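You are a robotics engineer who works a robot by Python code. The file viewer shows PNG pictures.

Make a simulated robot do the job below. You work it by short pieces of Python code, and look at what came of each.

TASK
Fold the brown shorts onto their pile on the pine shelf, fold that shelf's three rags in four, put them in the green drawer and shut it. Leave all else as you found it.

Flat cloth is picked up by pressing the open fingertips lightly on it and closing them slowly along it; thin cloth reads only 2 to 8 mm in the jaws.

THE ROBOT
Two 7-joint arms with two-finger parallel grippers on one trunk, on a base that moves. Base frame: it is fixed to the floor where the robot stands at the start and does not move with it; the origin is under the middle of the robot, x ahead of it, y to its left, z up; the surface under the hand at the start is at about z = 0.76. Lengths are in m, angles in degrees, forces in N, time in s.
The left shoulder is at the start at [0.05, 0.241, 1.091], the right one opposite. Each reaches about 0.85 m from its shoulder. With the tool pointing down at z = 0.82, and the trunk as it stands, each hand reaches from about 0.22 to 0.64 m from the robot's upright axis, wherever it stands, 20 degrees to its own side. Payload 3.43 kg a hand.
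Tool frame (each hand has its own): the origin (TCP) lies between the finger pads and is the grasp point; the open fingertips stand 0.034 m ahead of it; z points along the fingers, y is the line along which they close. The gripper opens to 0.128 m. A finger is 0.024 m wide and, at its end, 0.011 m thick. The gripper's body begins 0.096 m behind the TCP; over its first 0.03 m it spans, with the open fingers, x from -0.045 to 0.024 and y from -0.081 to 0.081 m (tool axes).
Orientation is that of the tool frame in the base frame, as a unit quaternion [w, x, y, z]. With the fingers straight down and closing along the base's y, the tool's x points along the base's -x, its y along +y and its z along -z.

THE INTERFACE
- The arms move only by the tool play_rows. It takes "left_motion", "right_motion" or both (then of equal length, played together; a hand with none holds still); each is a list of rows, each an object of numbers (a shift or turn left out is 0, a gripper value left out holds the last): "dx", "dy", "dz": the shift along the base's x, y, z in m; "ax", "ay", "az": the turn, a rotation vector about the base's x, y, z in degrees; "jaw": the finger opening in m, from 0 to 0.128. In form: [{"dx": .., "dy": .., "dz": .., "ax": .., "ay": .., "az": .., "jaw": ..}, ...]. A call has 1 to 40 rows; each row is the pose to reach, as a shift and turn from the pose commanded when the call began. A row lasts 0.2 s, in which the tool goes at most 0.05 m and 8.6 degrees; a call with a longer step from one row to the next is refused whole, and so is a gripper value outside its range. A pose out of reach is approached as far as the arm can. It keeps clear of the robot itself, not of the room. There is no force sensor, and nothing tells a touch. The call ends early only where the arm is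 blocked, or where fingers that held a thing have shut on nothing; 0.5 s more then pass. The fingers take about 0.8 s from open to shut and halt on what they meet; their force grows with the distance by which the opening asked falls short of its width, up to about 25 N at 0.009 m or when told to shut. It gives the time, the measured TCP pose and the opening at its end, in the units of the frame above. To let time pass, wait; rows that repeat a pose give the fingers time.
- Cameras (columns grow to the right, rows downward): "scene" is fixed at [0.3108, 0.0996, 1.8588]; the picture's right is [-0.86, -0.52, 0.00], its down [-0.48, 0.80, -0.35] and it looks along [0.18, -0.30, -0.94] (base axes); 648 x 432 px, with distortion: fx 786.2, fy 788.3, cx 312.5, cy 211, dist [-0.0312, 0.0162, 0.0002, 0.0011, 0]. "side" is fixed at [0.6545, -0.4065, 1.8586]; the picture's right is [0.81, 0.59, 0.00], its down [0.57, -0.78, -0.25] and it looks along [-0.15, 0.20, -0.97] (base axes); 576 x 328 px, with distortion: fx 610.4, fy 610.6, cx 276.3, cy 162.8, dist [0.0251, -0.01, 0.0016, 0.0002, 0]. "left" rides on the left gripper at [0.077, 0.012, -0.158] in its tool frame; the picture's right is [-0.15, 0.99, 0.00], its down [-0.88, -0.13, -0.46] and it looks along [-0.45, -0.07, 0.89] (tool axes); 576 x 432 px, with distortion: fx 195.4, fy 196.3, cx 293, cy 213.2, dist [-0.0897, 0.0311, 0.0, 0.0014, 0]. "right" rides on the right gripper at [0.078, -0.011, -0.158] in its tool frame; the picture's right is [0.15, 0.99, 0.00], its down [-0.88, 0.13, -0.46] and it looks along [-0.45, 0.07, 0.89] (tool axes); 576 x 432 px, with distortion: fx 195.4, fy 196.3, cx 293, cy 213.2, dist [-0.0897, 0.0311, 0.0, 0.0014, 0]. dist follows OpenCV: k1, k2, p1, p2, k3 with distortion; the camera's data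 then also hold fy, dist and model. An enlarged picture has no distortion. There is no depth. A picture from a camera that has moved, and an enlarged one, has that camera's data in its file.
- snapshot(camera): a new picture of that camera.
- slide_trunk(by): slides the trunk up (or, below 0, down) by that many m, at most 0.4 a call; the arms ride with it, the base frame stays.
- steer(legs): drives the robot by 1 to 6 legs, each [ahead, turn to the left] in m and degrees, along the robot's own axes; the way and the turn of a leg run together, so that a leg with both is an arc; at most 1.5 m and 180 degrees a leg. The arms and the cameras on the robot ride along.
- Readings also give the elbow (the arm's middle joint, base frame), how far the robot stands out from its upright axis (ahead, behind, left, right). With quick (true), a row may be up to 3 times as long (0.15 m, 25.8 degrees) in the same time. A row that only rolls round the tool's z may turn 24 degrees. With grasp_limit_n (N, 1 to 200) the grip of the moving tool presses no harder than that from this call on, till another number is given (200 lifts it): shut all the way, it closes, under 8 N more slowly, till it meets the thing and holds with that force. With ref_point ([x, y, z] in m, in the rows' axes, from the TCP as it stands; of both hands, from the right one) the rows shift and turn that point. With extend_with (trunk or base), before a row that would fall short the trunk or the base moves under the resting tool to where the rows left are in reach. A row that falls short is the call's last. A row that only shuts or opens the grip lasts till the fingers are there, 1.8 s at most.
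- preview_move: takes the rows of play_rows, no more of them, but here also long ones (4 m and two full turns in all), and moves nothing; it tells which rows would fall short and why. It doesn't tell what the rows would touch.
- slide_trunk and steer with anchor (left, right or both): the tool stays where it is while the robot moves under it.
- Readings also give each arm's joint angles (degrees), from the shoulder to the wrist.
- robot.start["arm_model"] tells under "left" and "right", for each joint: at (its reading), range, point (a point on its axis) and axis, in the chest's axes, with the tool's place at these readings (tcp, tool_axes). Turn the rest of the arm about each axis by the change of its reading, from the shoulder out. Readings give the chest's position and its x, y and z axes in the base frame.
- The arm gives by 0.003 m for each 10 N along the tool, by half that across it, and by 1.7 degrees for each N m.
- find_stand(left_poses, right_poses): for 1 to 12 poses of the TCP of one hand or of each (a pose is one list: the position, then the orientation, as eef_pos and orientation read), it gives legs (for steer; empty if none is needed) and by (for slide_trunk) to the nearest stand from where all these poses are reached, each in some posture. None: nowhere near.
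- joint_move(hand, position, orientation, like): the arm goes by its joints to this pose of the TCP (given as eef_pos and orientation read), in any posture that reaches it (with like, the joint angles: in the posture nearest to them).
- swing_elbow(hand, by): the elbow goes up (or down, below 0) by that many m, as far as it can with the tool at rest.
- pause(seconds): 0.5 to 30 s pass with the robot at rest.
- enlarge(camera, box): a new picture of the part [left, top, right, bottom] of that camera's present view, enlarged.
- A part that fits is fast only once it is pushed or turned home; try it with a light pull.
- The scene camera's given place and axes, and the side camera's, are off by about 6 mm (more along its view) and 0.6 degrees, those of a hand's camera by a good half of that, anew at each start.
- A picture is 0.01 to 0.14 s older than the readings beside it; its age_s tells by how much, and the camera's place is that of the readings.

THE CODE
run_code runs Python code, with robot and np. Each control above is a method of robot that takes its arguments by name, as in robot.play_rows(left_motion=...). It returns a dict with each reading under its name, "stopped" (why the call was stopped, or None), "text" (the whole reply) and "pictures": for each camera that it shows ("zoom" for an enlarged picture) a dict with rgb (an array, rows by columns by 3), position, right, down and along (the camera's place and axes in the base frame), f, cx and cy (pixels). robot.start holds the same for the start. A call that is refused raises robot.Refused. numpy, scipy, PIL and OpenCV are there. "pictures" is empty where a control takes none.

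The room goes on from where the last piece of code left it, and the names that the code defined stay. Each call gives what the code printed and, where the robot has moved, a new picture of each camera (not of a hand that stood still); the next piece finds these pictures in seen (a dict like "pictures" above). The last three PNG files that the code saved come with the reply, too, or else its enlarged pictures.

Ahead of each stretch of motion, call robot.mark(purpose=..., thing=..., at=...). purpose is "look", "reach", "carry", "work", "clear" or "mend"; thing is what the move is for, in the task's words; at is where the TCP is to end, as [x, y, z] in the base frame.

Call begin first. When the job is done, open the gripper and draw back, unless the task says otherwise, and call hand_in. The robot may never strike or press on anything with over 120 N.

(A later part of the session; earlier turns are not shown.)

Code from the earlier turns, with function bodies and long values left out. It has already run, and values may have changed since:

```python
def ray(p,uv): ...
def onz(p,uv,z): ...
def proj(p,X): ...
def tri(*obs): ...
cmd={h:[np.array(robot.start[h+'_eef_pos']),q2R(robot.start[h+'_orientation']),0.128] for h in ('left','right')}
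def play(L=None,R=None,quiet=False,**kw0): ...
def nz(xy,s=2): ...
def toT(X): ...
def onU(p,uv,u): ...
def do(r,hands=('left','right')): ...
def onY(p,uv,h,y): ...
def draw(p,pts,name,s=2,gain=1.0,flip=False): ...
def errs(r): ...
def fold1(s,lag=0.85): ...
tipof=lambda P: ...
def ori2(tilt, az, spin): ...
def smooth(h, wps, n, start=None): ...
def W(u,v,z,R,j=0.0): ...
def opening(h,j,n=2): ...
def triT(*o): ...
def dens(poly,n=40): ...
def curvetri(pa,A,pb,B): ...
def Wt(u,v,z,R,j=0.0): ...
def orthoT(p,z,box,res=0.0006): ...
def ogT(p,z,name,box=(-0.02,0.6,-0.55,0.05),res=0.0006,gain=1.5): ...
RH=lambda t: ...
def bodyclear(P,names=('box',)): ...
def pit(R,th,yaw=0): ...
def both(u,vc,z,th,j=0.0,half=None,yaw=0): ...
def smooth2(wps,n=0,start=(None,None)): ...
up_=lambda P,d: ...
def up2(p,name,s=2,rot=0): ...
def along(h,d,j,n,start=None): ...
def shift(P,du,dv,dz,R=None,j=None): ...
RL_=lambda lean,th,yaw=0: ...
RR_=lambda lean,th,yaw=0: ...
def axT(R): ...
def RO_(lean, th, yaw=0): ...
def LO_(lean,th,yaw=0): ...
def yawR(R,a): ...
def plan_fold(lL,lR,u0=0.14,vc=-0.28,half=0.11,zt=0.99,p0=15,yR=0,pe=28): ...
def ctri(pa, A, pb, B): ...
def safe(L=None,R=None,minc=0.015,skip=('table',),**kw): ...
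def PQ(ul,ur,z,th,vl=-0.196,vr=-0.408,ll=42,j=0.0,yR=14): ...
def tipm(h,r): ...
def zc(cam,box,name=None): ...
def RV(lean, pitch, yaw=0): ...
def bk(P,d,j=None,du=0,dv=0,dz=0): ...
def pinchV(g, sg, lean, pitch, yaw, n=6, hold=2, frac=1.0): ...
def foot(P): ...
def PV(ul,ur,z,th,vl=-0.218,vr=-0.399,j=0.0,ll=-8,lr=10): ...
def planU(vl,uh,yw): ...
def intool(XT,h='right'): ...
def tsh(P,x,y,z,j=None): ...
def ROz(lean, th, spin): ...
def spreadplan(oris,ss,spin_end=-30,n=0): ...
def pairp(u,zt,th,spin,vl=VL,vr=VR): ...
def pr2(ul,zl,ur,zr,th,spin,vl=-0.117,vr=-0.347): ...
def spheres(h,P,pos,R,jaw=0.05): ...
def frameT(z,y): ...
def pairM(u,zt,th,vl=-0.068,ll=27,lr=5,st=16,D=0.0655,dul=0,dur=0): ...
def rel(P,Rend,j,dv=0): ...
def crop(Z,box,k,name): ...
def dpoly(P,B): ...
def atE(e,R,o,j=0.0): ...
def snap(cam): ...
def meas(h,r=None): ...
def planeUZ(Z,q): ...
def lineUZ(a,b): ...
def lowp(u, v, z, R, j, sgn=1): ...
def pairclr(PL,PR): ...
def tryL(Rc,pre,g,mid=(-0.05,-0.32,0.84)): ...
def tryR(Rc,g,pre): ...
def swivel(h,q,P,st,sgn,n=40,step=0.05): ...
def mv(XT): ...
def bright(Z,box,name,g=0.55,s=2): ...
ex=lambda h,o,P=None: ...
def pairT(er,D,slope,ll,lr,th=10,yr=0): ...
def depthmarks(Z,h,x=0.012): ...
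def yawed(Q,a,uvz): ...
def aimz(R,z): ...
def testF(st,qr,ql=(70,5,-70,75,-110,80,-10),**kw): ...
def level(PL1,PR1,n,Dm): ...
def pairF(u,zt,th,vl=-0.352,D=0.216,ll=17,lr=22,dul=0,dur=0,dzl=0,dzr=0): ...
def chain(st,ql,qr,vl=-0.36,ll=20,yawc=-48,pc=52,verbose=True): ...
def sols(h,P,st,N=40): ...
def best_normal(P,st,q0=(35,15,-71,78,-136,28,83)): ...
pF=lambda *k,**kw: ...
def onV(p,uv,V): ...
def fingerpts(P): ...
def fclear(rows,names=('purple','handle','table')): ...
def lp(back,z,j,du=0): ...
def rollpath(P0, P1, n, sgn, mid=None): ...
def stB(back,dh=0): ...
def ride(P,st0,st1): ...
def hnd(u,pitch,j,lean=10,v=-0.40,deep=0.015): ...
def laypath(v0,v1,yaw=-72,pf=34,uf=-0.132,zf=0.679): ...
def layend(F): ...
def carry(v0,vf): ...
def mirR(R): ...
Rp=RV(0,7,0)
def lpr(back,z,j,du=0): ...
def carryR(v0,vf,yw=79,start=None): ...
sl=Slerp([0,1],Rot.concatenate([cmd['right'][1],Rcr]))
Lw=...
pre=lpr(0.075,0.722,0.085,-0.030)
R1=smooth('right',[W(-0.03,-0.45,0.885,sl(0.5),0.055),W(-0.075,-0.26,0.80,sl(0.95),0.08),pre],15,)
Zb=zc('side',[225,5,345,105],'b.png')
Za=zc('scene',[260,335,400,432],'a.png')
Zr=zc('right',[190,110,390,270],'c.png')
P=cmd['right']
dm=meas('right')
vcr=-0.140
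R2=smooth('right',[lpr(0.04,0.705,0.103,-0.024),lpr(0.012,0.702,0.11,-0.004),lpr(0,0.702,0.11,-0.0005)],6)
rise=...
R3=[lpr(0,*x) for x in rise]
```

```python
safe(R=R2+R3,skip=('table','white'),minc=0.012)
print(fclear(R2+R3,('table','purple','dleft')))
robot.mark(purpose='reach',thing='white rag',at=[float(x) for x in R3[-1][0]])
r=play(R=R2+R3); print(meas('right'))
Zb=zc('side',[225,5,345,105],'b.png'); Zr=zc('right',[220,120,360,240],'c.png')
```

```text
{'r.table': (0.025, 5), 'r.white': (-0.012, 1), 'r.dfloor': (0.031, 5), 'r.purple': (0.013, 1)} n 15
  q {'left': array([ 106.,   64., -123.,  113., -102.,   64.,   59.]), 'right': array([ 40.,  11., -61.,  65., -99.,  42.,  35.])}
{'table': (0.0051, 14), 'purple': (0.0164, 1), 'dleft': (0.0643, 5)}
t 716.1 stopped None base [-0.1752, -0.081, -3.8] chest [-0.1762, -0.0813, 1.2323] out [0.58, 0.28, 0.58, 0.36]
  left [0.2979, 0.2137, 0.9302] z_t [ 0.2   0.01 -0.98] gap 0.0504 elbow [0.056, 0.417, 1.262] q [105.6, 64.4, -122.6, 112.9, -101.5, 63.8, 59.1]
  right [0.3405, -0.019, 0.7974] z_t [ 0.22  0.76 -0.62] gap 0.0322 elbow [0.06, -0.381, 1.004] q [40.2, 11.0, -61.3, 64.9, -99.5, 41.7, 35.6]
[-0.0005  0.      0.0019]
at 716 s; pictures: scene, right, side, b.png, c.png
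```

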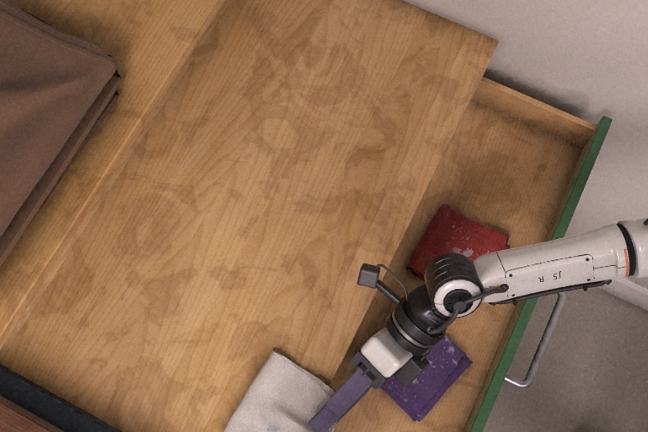

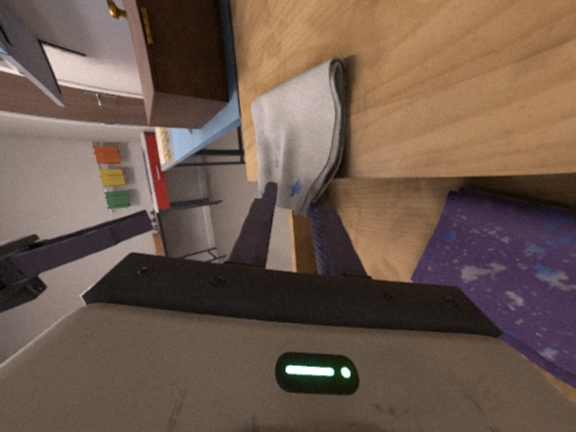

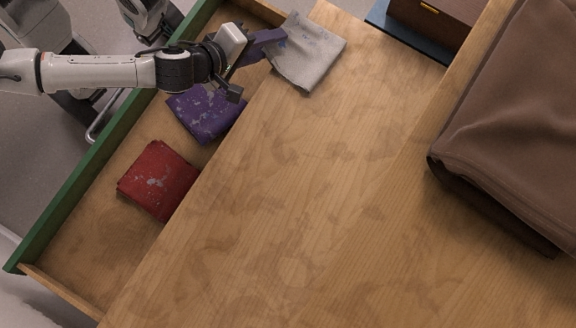

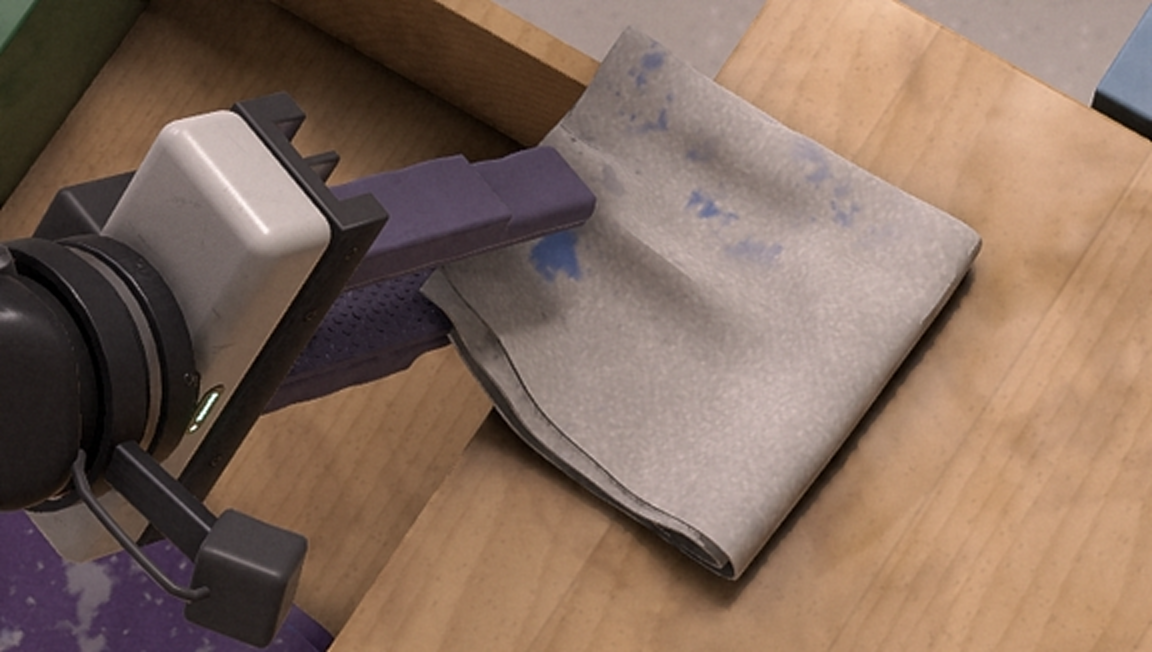

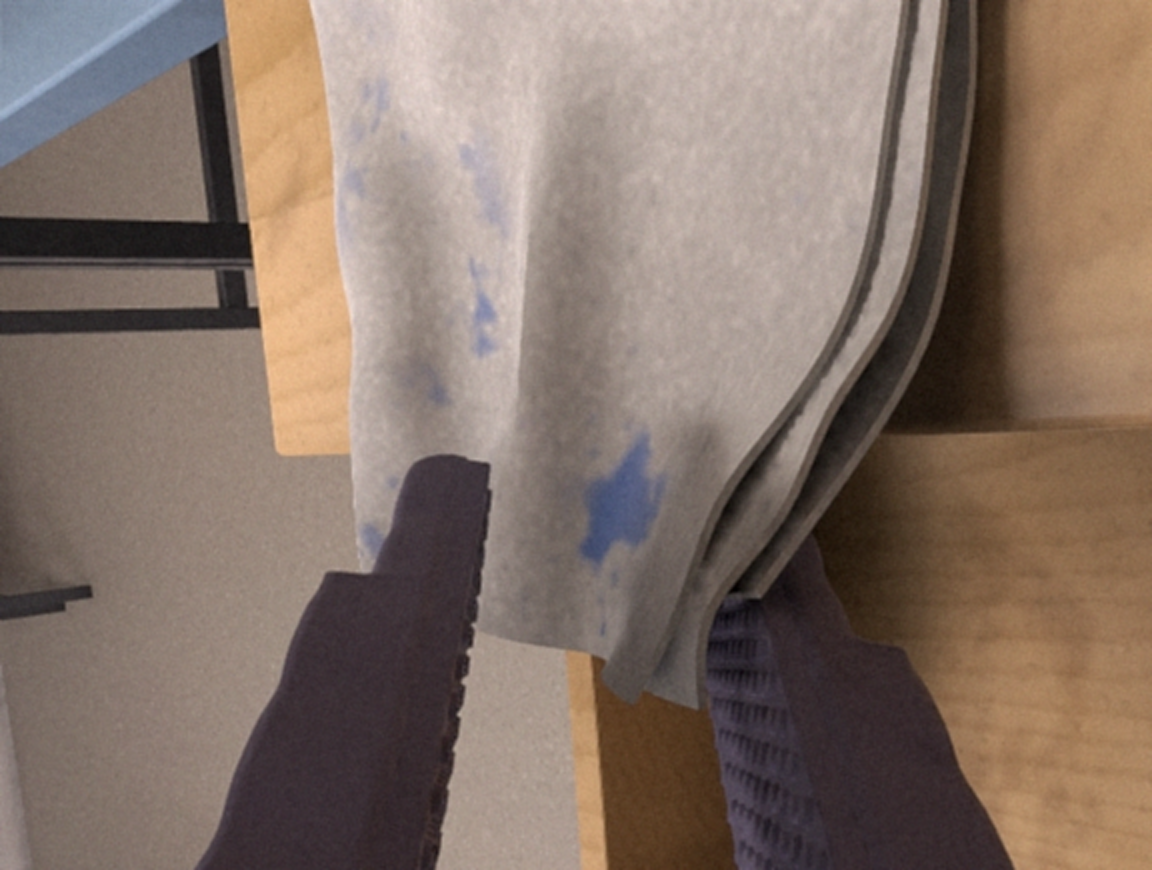

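```python
P=cmd['right']; dm=meas('right'); Rr=P[1]
ys=-1 if Rr.apply([0,1,0])[2]>0 else 1
def onpad(Z,uv,off=0.0):
    o,d=ray(Z,uv); p0=tipof(P)+dm+Rr.apply([0,ys*(0.0161+0.001-off),0]); n=Rr.apply([0,1,0]); X=o+d*((p0-o)@n)/(d@n); return Rr.inv().apply(X-p0).round(4)
print('side: low corner',onpad(Zb,nz((452,330)),0.001),'2nd',onpad(Zb,nz((421,290)),0.004))
for nm,a,b in [('low',(452,332),(760,597)),('2nd',(421,290),(698,708)),('top',(441,268),(637,700))]:
    X,e=tri((Zb,nz(a)),(Zr,nz(b))); print(nm,Rr.inv().apply(X-(tipof(P)+dm)).round(4),e,toT(X))
for x in (0.012,0,-0.012):
  print(x,[ (d,tuple((proj(Zr,tipof(P)+dm+Rr.apply([x,ys*0.017,-d]))[0]*2).round())) for d in (0,0.01,0.02,0.03,0.04)])
print('edge',toT(onz(Zr,nz((900,432)),0.76)))
```

```text
side: low corner [ 0.0098 -0.     -0.0374] 2nd [-0.0042  0.     -0.0404]
low [ 0.0108  0.0182 -0.0349] [0.0017074219638947119, 0.0017074219638947906] [-0.0151 -0.1707  0.7836]
2nd [-0.0027  0.0128 -0.04  ] [0.0015620871402678156, 0.001562087140267838] [-0.0281 -0.1667  0.791 ]
top [-0.004   0.0055 -0.0358] [0.0008766822929593318, 0.0008766822929593479] [-0.0267 -0.159   0.7942]
0.012 [(0, (np.float64(725.0), np.float64(504.0))), (0.01, (np.float64(731.0), np.float64(528.0))), (0.02, (np.float64(738.0), np.float64(555.0))), (0.03, (np.float64(745.0), np.float64(585.0))), (0.04, (np.float64(753.0), np.float64(618.0)))]
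0 [(0, (np.float64(710.0), np.float64(579.0))), (0.01, (np.float64(715.0), np.float64(607.0))), (0.02, (np.float64(721.0), np.float64(636.0))), (0.03, (np.float64(728.0), np.float64(669.0))), (0.04, (np.float64(735.0), np.float64(706.0)))]
-0.012 [(0, (np.float64(696.0), np.float64(651.0))), (0.01, (np.float64(701.0), np.float64(681.0))), (0.02, (np.float64(705.0), np.float64(713.0))), (0.03, (np.float64(711.0), np.float64(749.0))), (0.04, (np.float64(717.0), np.float64(788.0)))]
edge [ 0.0048 -0.1744  0.76  ]
at 716 s; pictures: none, as the robot has not moved
```

```python
Zr2=zc('right',[295,150,367,222],'c.png'); Zr3=zc('right',[290,50,390,170],'a.png'); Zb2=zc('side',[255,40,315,100],'b.png')
```

```text
at 716 s; pictures: c.png, a.png, b.png
```

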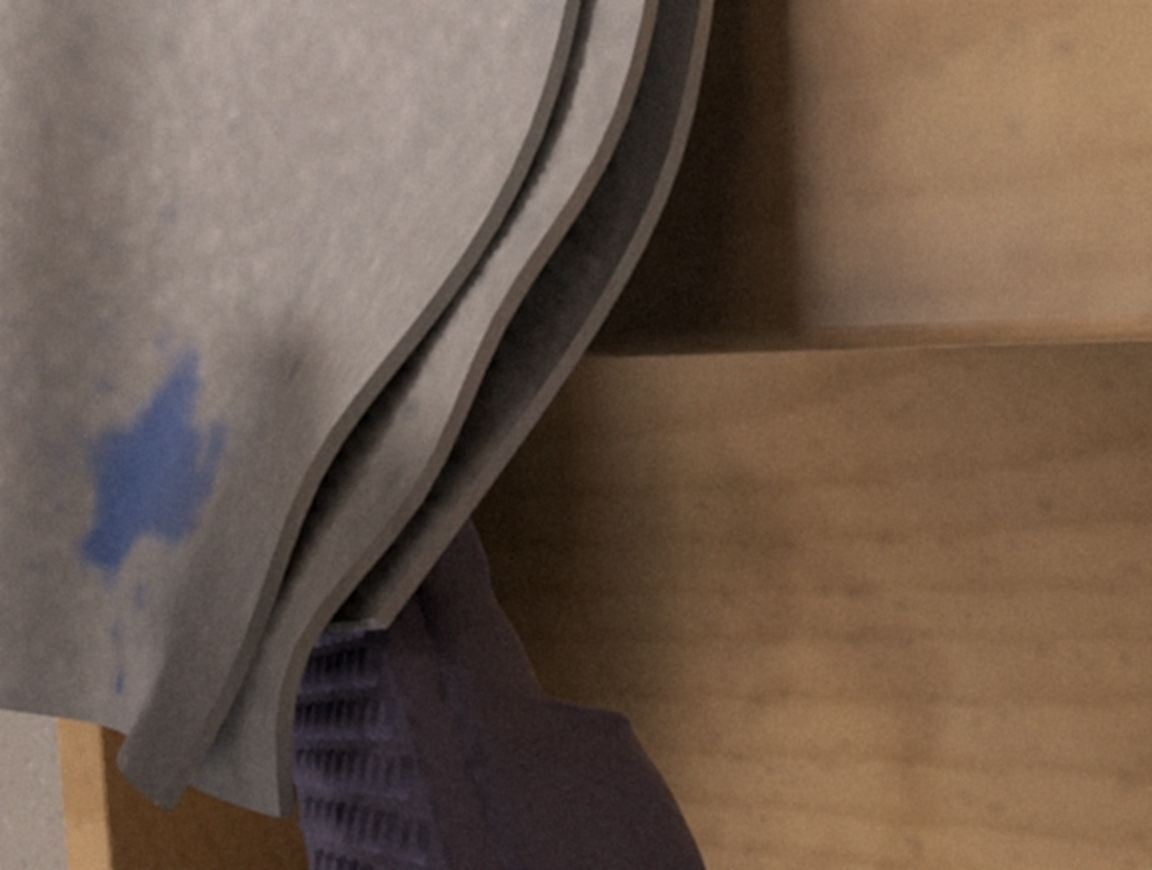

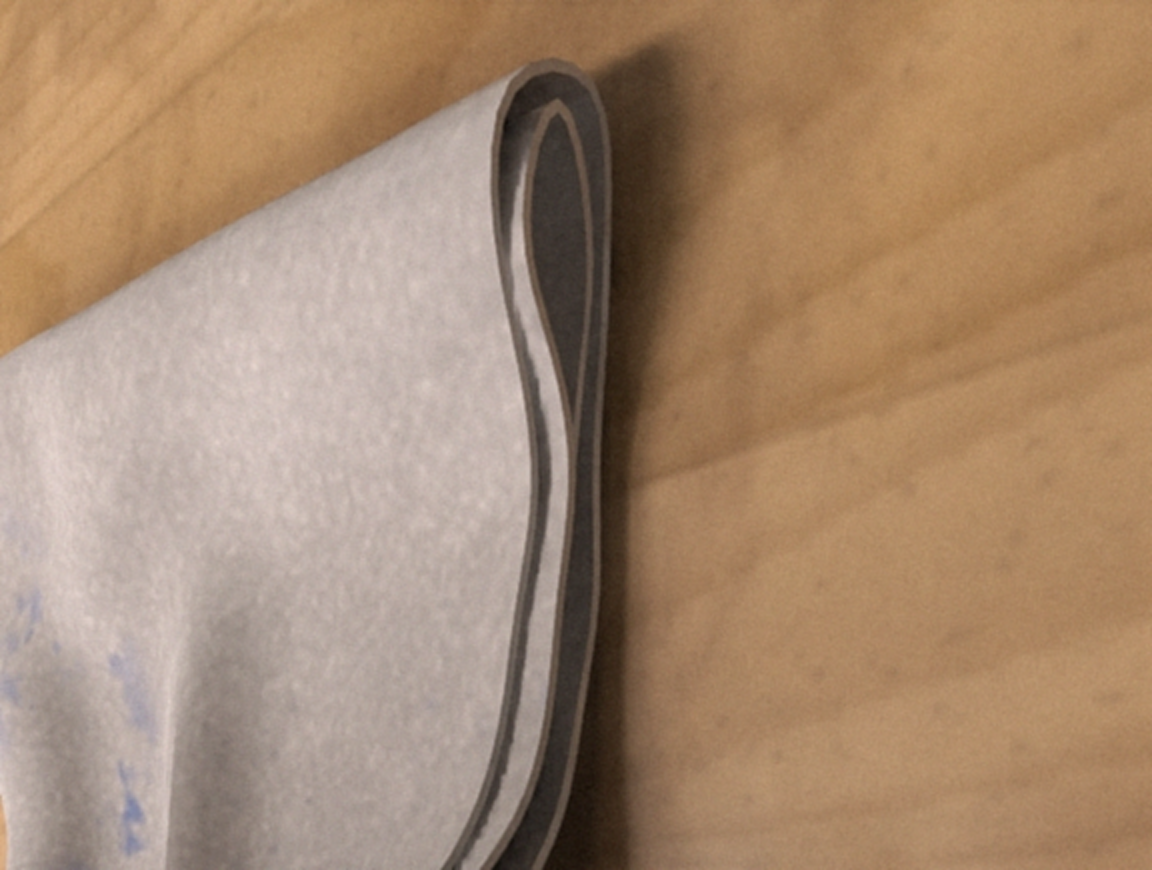

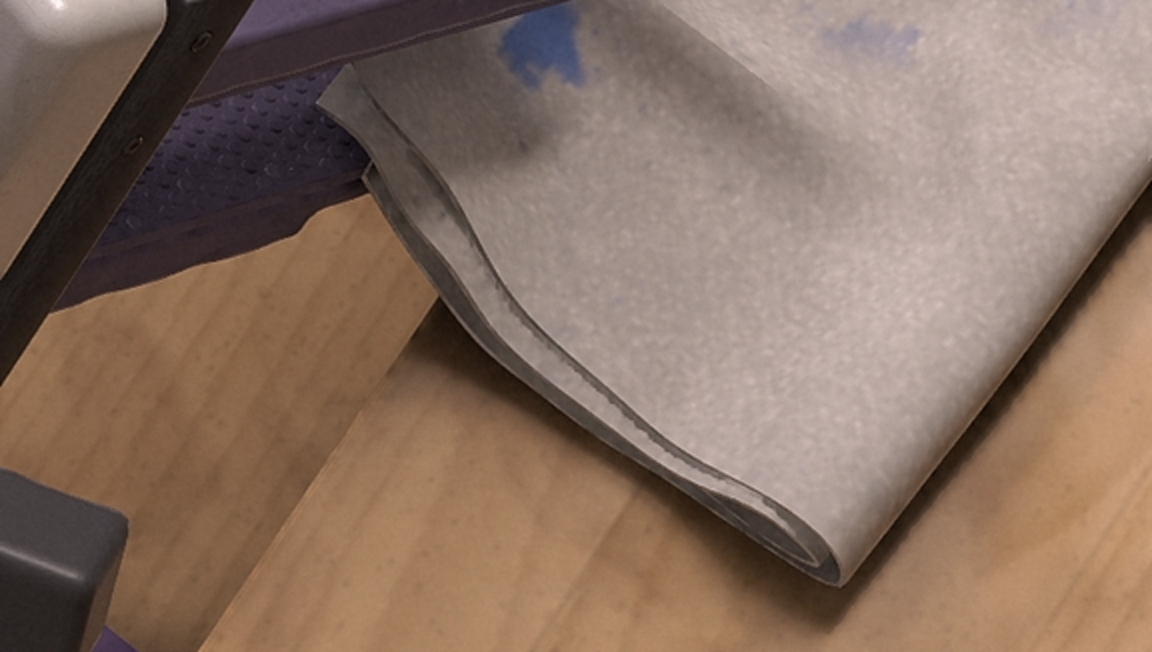

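```python
def lq(yaw,du,dv,z,j): return lowp(-0.012+du,vcr+dv,z,RO_(0,52,yaw),j)
R4=[lq(73,-0.002,0.001,0.7625,0.029),lq(77,-0.0005,0.002,0.763,0.025),lq(80,0.001,0.003,0.764,0.021)]
safe(R=R4,skip=('table','white'))
print(fclear(R4,('table',)))
r=play(R=R4); print(meas('right'))
Zr2=zc('right',[270,150,360,222],'c.png'); Zb2=zc('side',[245,20,325,100],'b.png')
```

```text
{'r.table': (0.044, 2), 'r.white': (-0.012, 0)} n 3
  q {'left': array([ 106.,   64., -123.,  113., -102.,   64.,   59.]), 'right': array([ 44.,   6., -59.,  51., -89.,  52.,  16.])}
{'table': (0.0008, 2)}
t 717.2 stopped None base [-0.1752, -0.081, -3.8] chest [-0.1761, -0.0813, 1.2323] out [0.62, 0.28, 0.58, 0.33]
  left [0.2979, 0.2136, 0.9301] z_t [ 0.2   0.01 -0.98] gap 0.0504 elbow [0.056, 0.417, 1.262] q [105.6, 64.3, -122.6, 112.9, -101.5, 63.9, 59.1]
  right [0.3469, -0.0194, 0.7958] z_t [ 0.08  0.79 -0.61] gap 0.021 elbow [0.08, -0.355, 1.018] q [44.4, 5.7, -58.4, 51.0, -88.5, 52.0, 15.5]
[-0.0004  0.0003  0.0026]
at 717 s; pictures: scene, right, side, c.png, b.png
```

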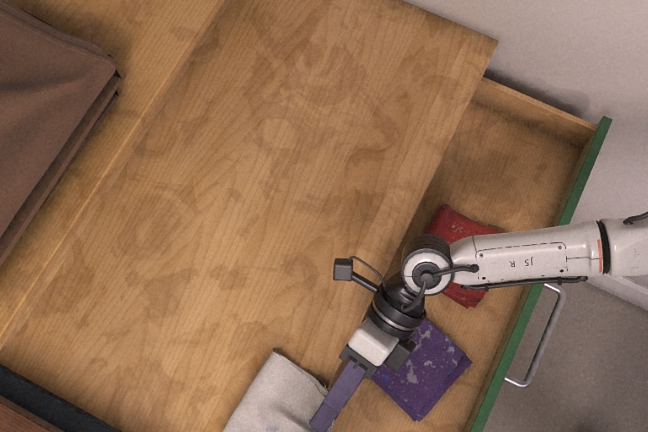

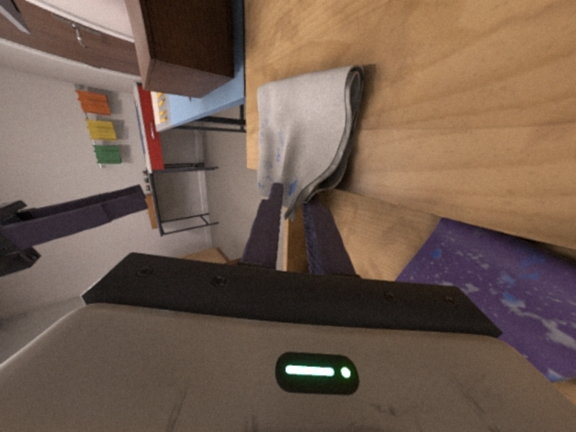

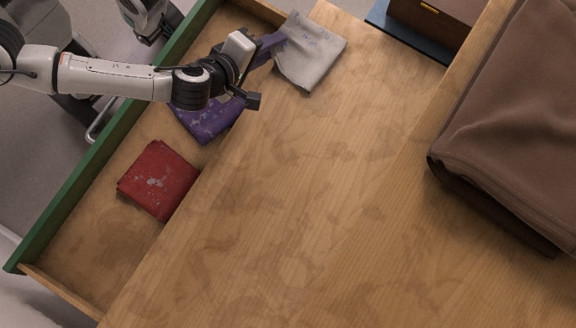

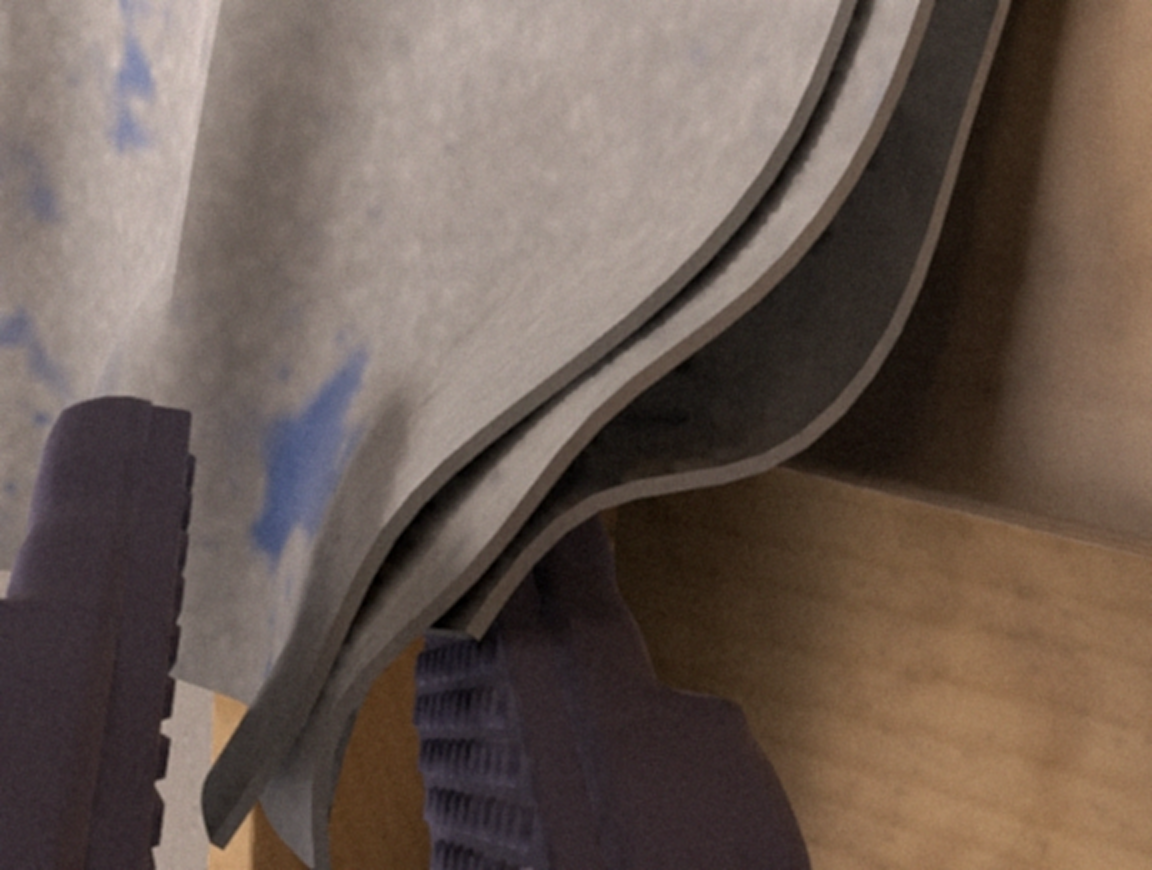

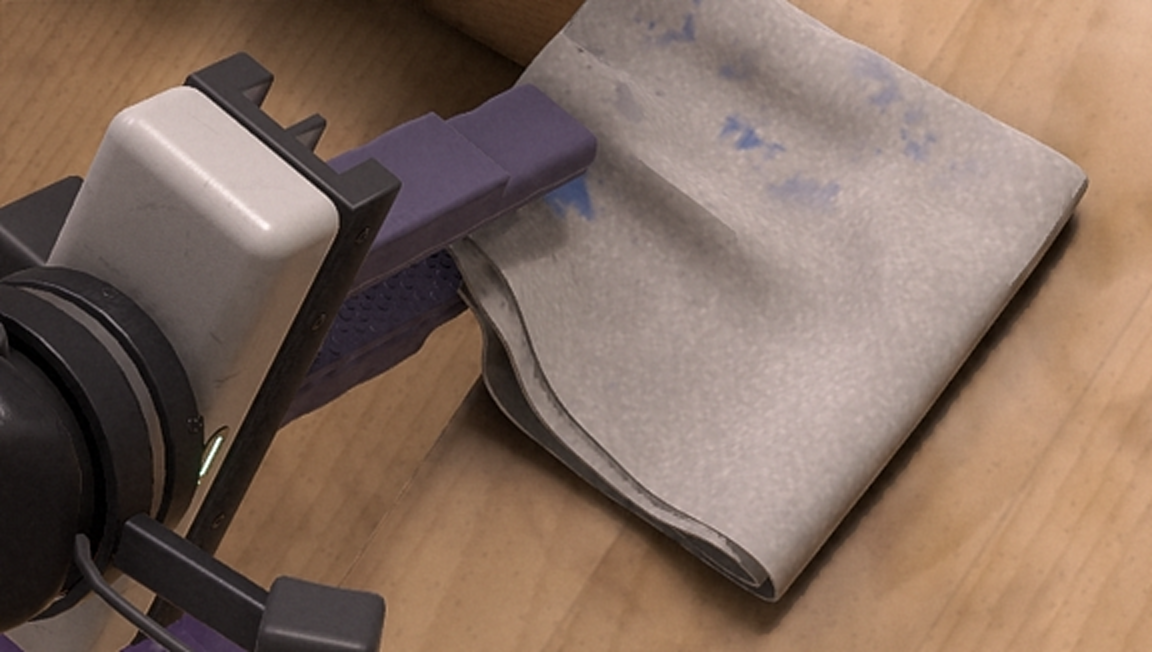

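```python
R5=[lq(80,0.0005,0.003,0.7645,0.014),lq(80,0.0,0.003,0.765,0.007),lq(80,0.0,0.003,0.7655,0.0),lq(80,0.0,0.003,0.7655,0.0)]
r=play(R=R5); print(meas('right'))
Zr2=zc('right',[260,150,350,222],'c.png'); Zb2=zc('side',[245,20,325,100],'b.png'); Zl=zc('left',[360,60,480,180],'a.png')
```

```text
t 718.1 stopped None base [-0.1752, -0.081, -3.8] chest [-0.1763, -0.0813, 1.2323] out [0.61, 0.28, 0.58, 0.33]
  left [0.2978, 0.2137, 0.9302] z_t [ 0.2   0.01 -0.98] gap 0.0504 elbow [0.056, 0.417, 1.262] q [105.6, 64.4, -122.6, 112.9, -101.5, 63.8, 59.1]
  right [0.3458, -0.0256, 0.789] z_t [ 0.08  0.79 -0.61] gap 0.0042 elbow [0.078, -0.356, 1.016] q [43.8, 6.0, -58.0, 50.3, -87.9, 52.0, 13.8]
[0.0002 0.0006 0.0026]
at 718 s; pictures: scene, right, side, c.png, b.png, a.png
```

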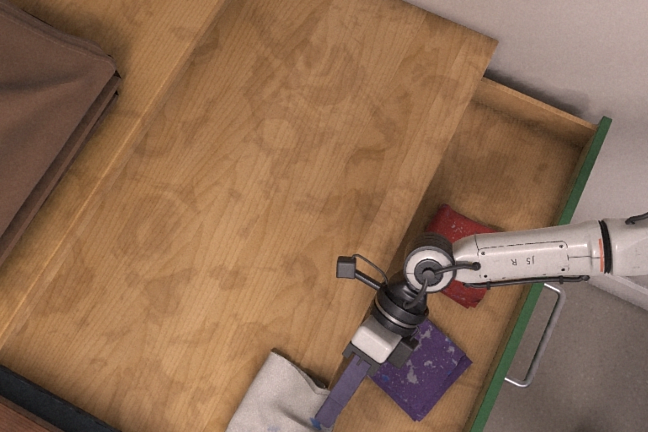

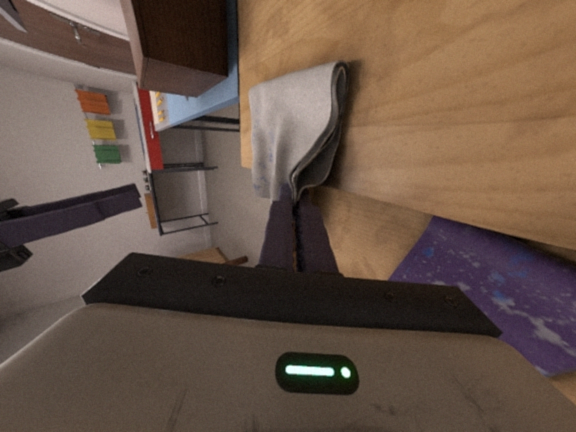

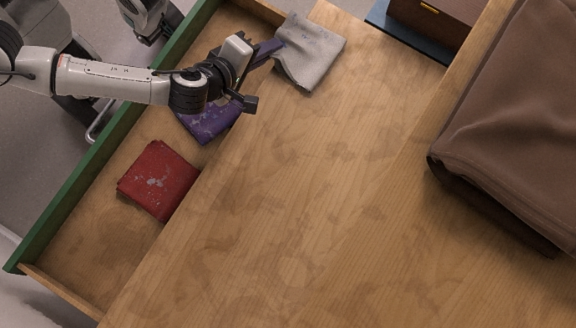

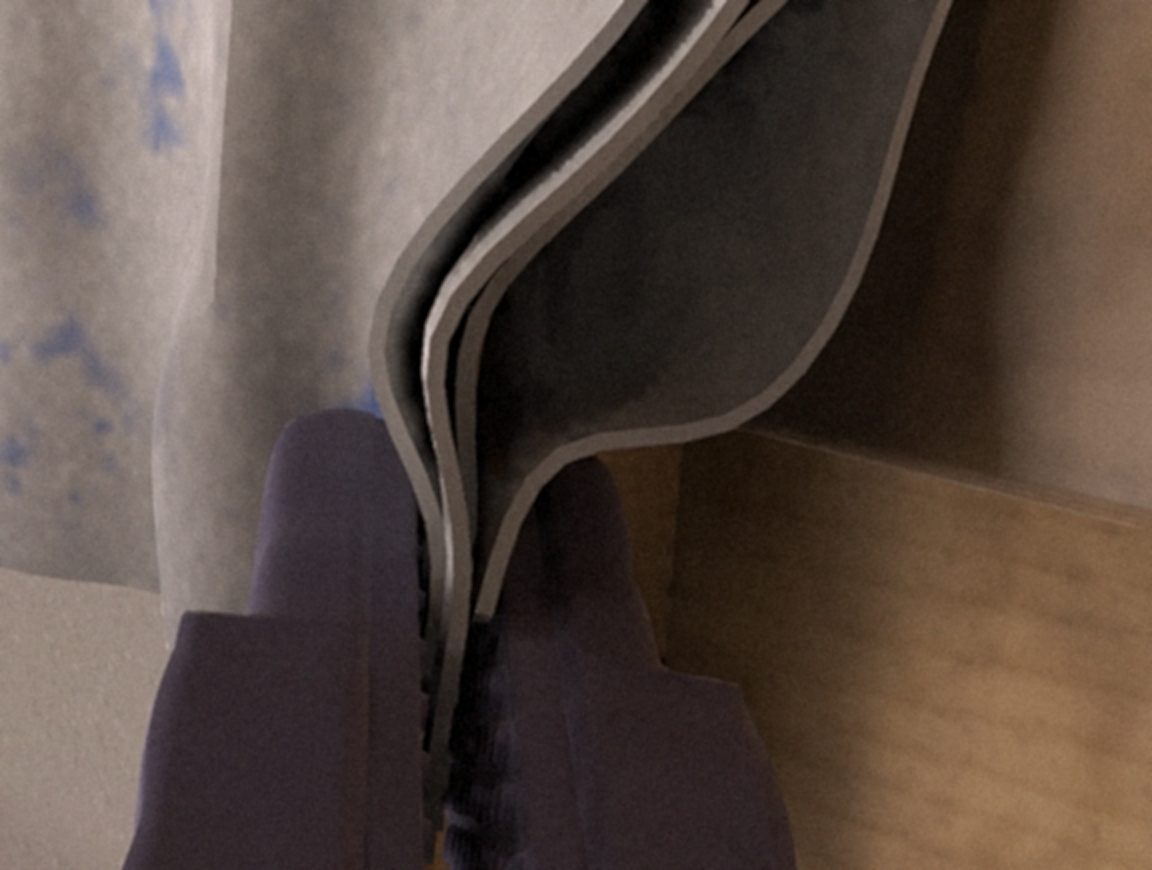

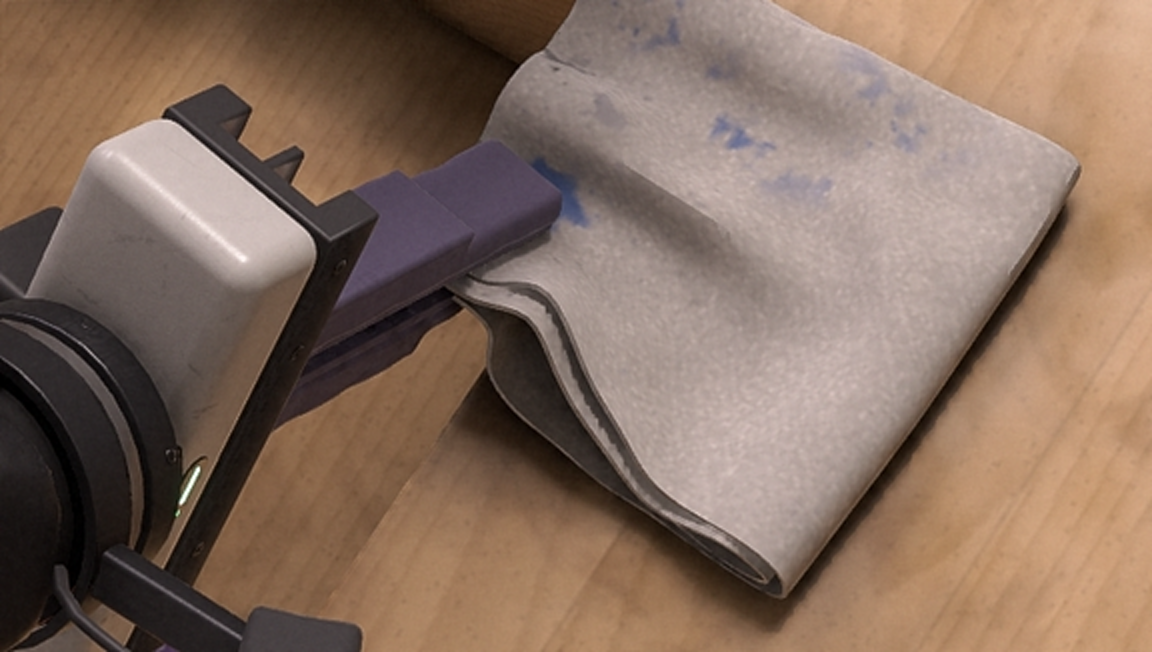

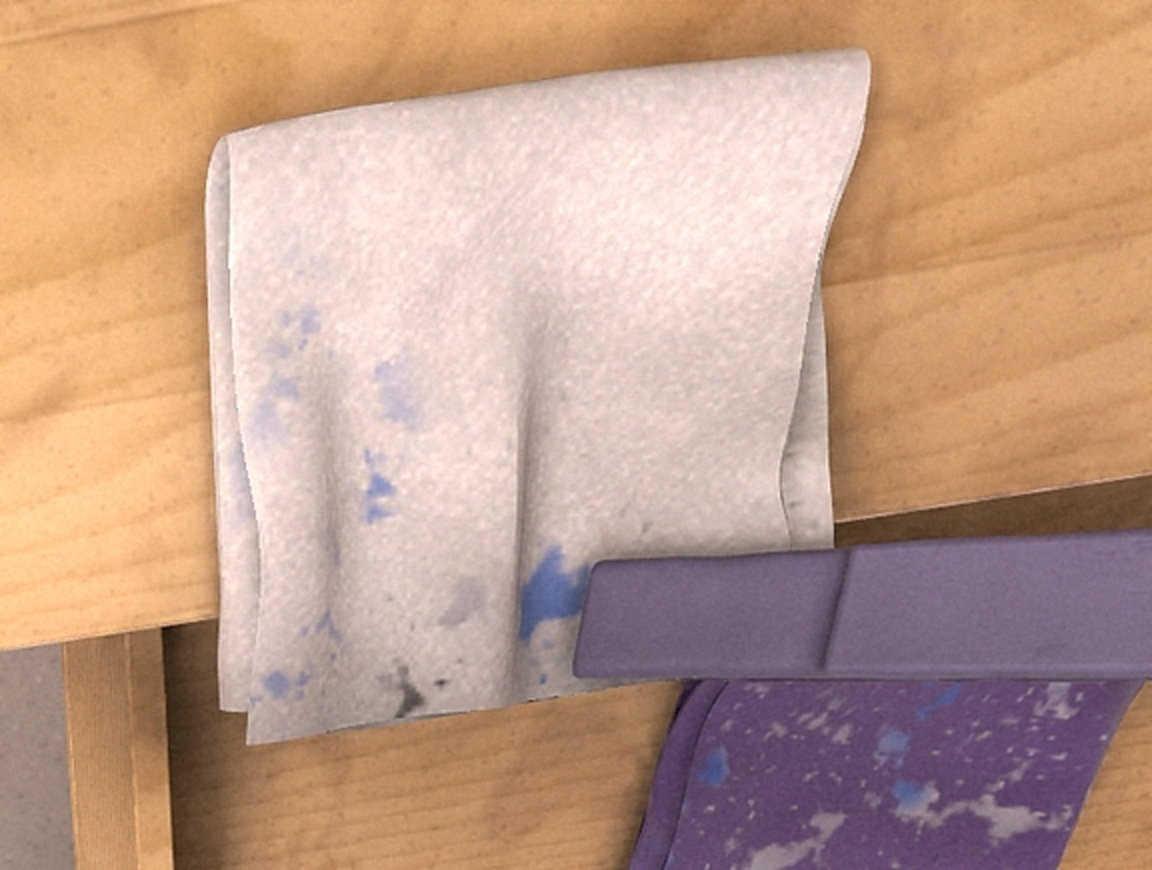

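```python
a=[W(-0.025,-0.135,0.80,RO_(0,50,80)),W(-0.062,-0.137,0.825,RO_(0,46,80)),W(-0.098,-0.14,0.806,RO_(0,42,80))]
Ra=smooth('right',a,11)
safe(R=Ra,skip=('table','white'))
robot.mark(purpose='carry',thing='white rag',at=[float(x) for x in W(-0.124,-0.155,0.677,RO_(0,40,82))[0]])
r=play(R=Ra); print(meas('right'))
Zr=zc('right',[240,100,420,260],'c.png'); Zb=zc('side',[190,0,330,110],'b.png'); Zl=zc('left',[330,80,490,230],'a.png')
```

```text
{'r.white': (-0.012, 0)} n 11
  q {'left': array([ 106.,   64., -123.,  113., -102.,   64.,   59.]), 'right': array([  44.,   20.,  -69.,   87., -109.,   54.,   53.])}
t 720.9 stopped None base [-0.1752, -0.081, -3.8] chest [-0.1762, -0.0813, 1.2323] out [0.53, 0.28, 0.58, 0.4]
  left [0.2979, 0.2137, 0.9301] z_t [ 0.2   0.01 -0.98] gap 0.0504 elbow [0.056, 0.417, 1.262] q [105.6, 64.4, -122.6, 112.9, -101.5, 63.9, 59.1]
  right [0.26, -0.0317, 0.8335] z_t [ 0.06  0.67 -0.74] gap 0.0042 elbow [0.063, -0.428, 1.024] q [44.2, 19.9, -68.9, 87.6, -108.7, 53.8, 53.5]
[-0.0005 -0.0001  0.0022]
at 722 s; pictures: scene, right, side, c.png, b.png, a.png
```

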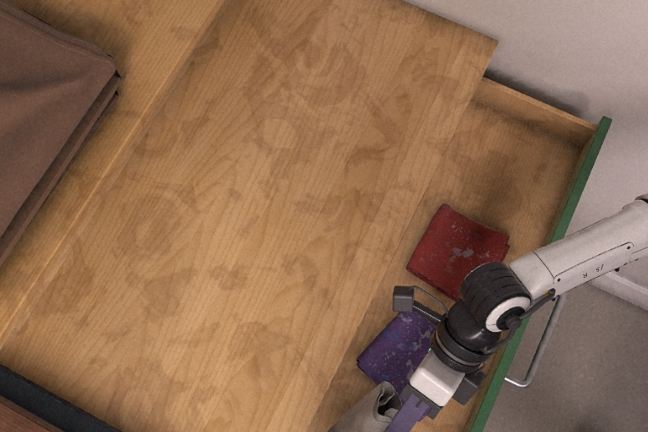

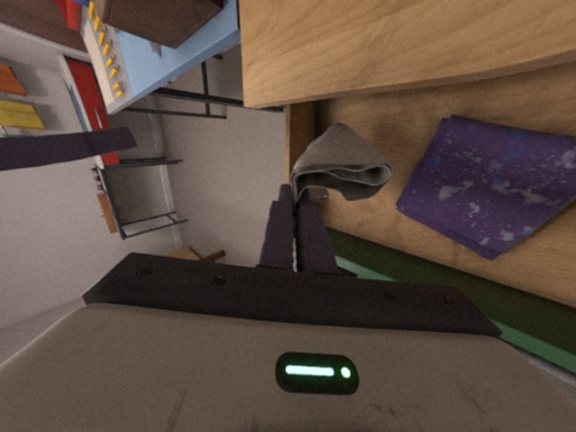

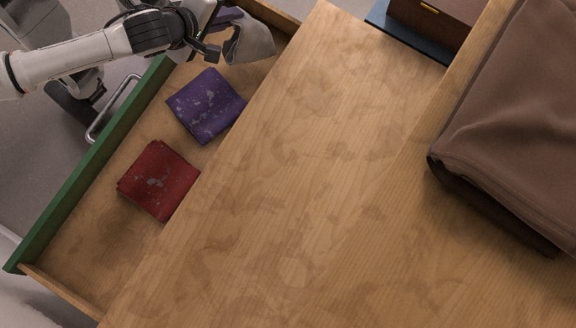

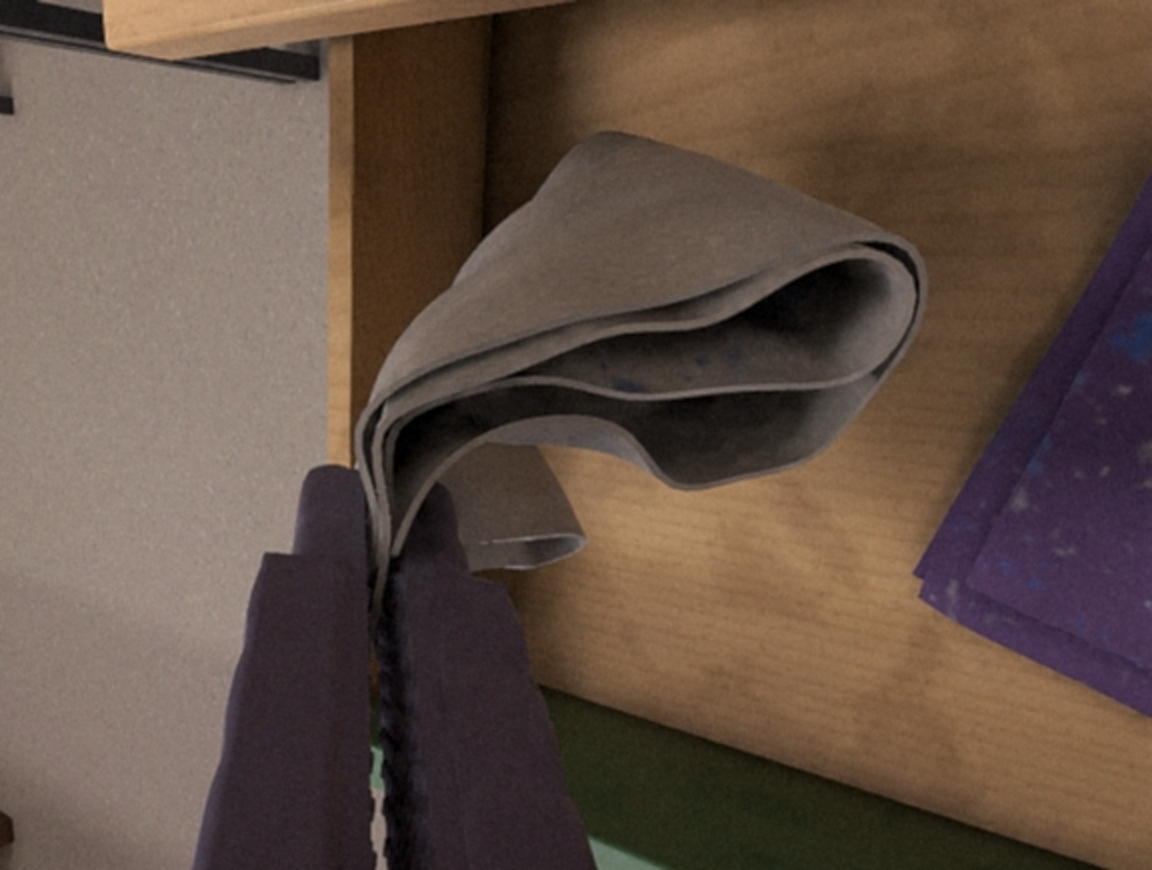

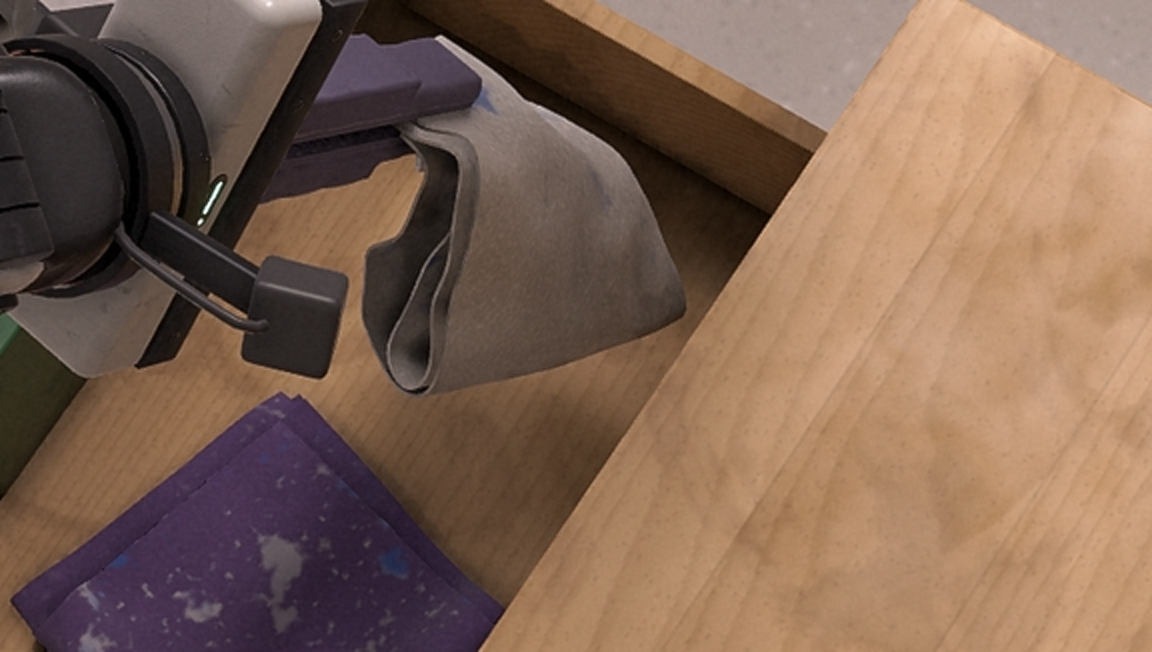

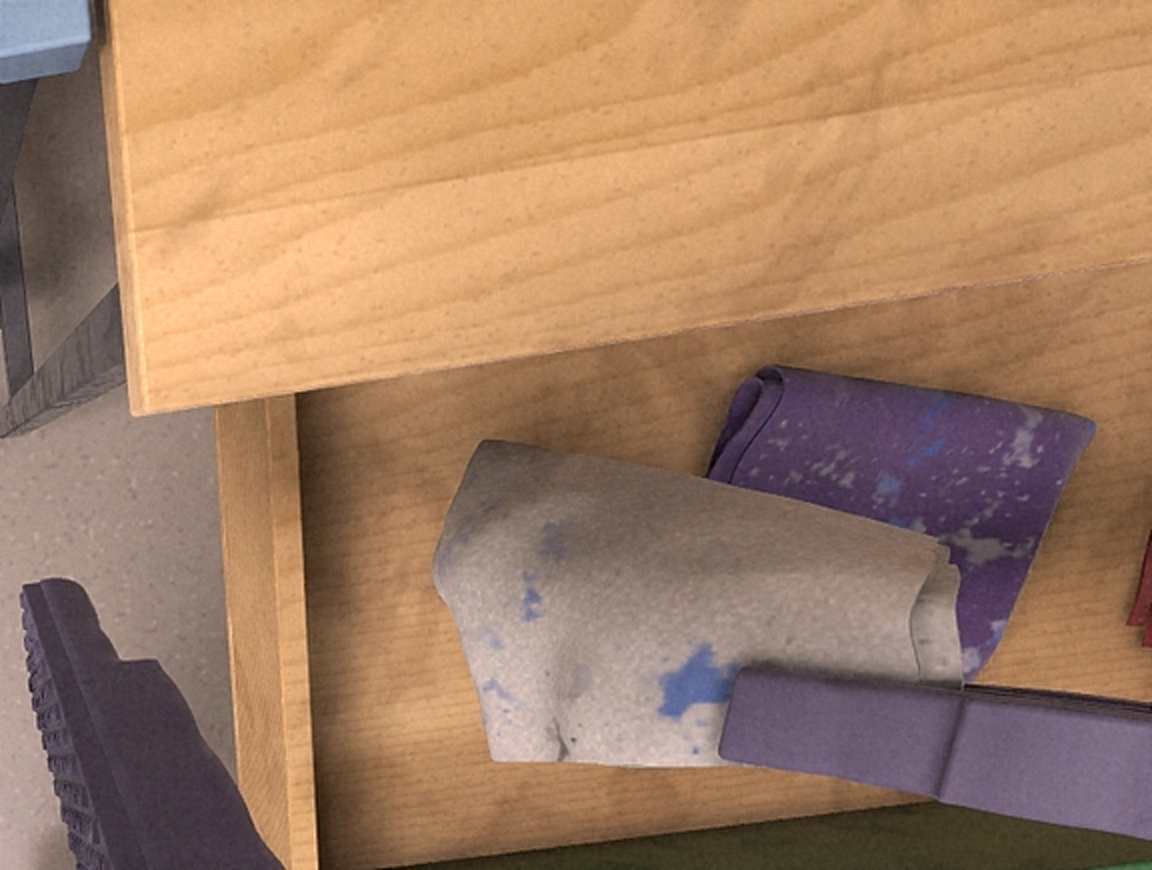

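```python
print('spine L',triT((Zr,nz((612,134))),(Zb,nz((685,310))),(Zl,nz((485,444)))))
print('spine R',triT((Zr,nz((922,265))),(Zb,nz((418,393)))),triT((Zr,nz((922,265))),(Zb,nz((418,393))),(Zl,nz((935,538)))))
print('top lf',triT((Zb,nz((440,38))),(Zl,nz((492,760)))))
for z in (0.70,0.72,0.74,0.76): print(z,toT(onz(Zr,nz((583,543)),z)), (proj(Zb,onz(Zr,nz((583,543)),z))*2).round(),(proj(Zl,onz(Zr,nz((583,543)),z))*2).round())
print('wall',toT(onz(Zl,nz((272,500)),0.723)),toT(onz(Zl,nz((298,500)),0.661)))
Za=zc('scene',[310,350,430,432],'a.png')
```

```text
spine L (array([-0.0186, -0.1256,  0.7063]), array([0.004 , 0.0038, 0.0007]))
spine R (array([-0.0442, -0.2374,  0.8309]), array([0.0009, 0.0009])) (array([-0.0554, -0.2213,  0.7779]), array([0.0108, 0.0046, 0.0065]))
top lf (array([-0.1234, -0.1028,  0.7601]), array([0.0055, 0.0055]))
0.7 [-0.1251 -0.1281  0.7   ] [[421. 185.]] [[483. 730.]]
0.72 [-0.1187 -0.1392  0.72  ] [[415. 192.]] [[542. 721.]]
0.74 [-0.1123 -0.1502  0.74  ] [[408. 200.]] [[607. 711.]]
0.76 [-0.1059 -0.1613  0.76  ] [[401. 208.]] [[681. 700.]]
wall [-0.0268 -0.0465  0.723 ] [-0.0322 -0.0752  0.661 ]
at 723 s; pictures: a.png
```

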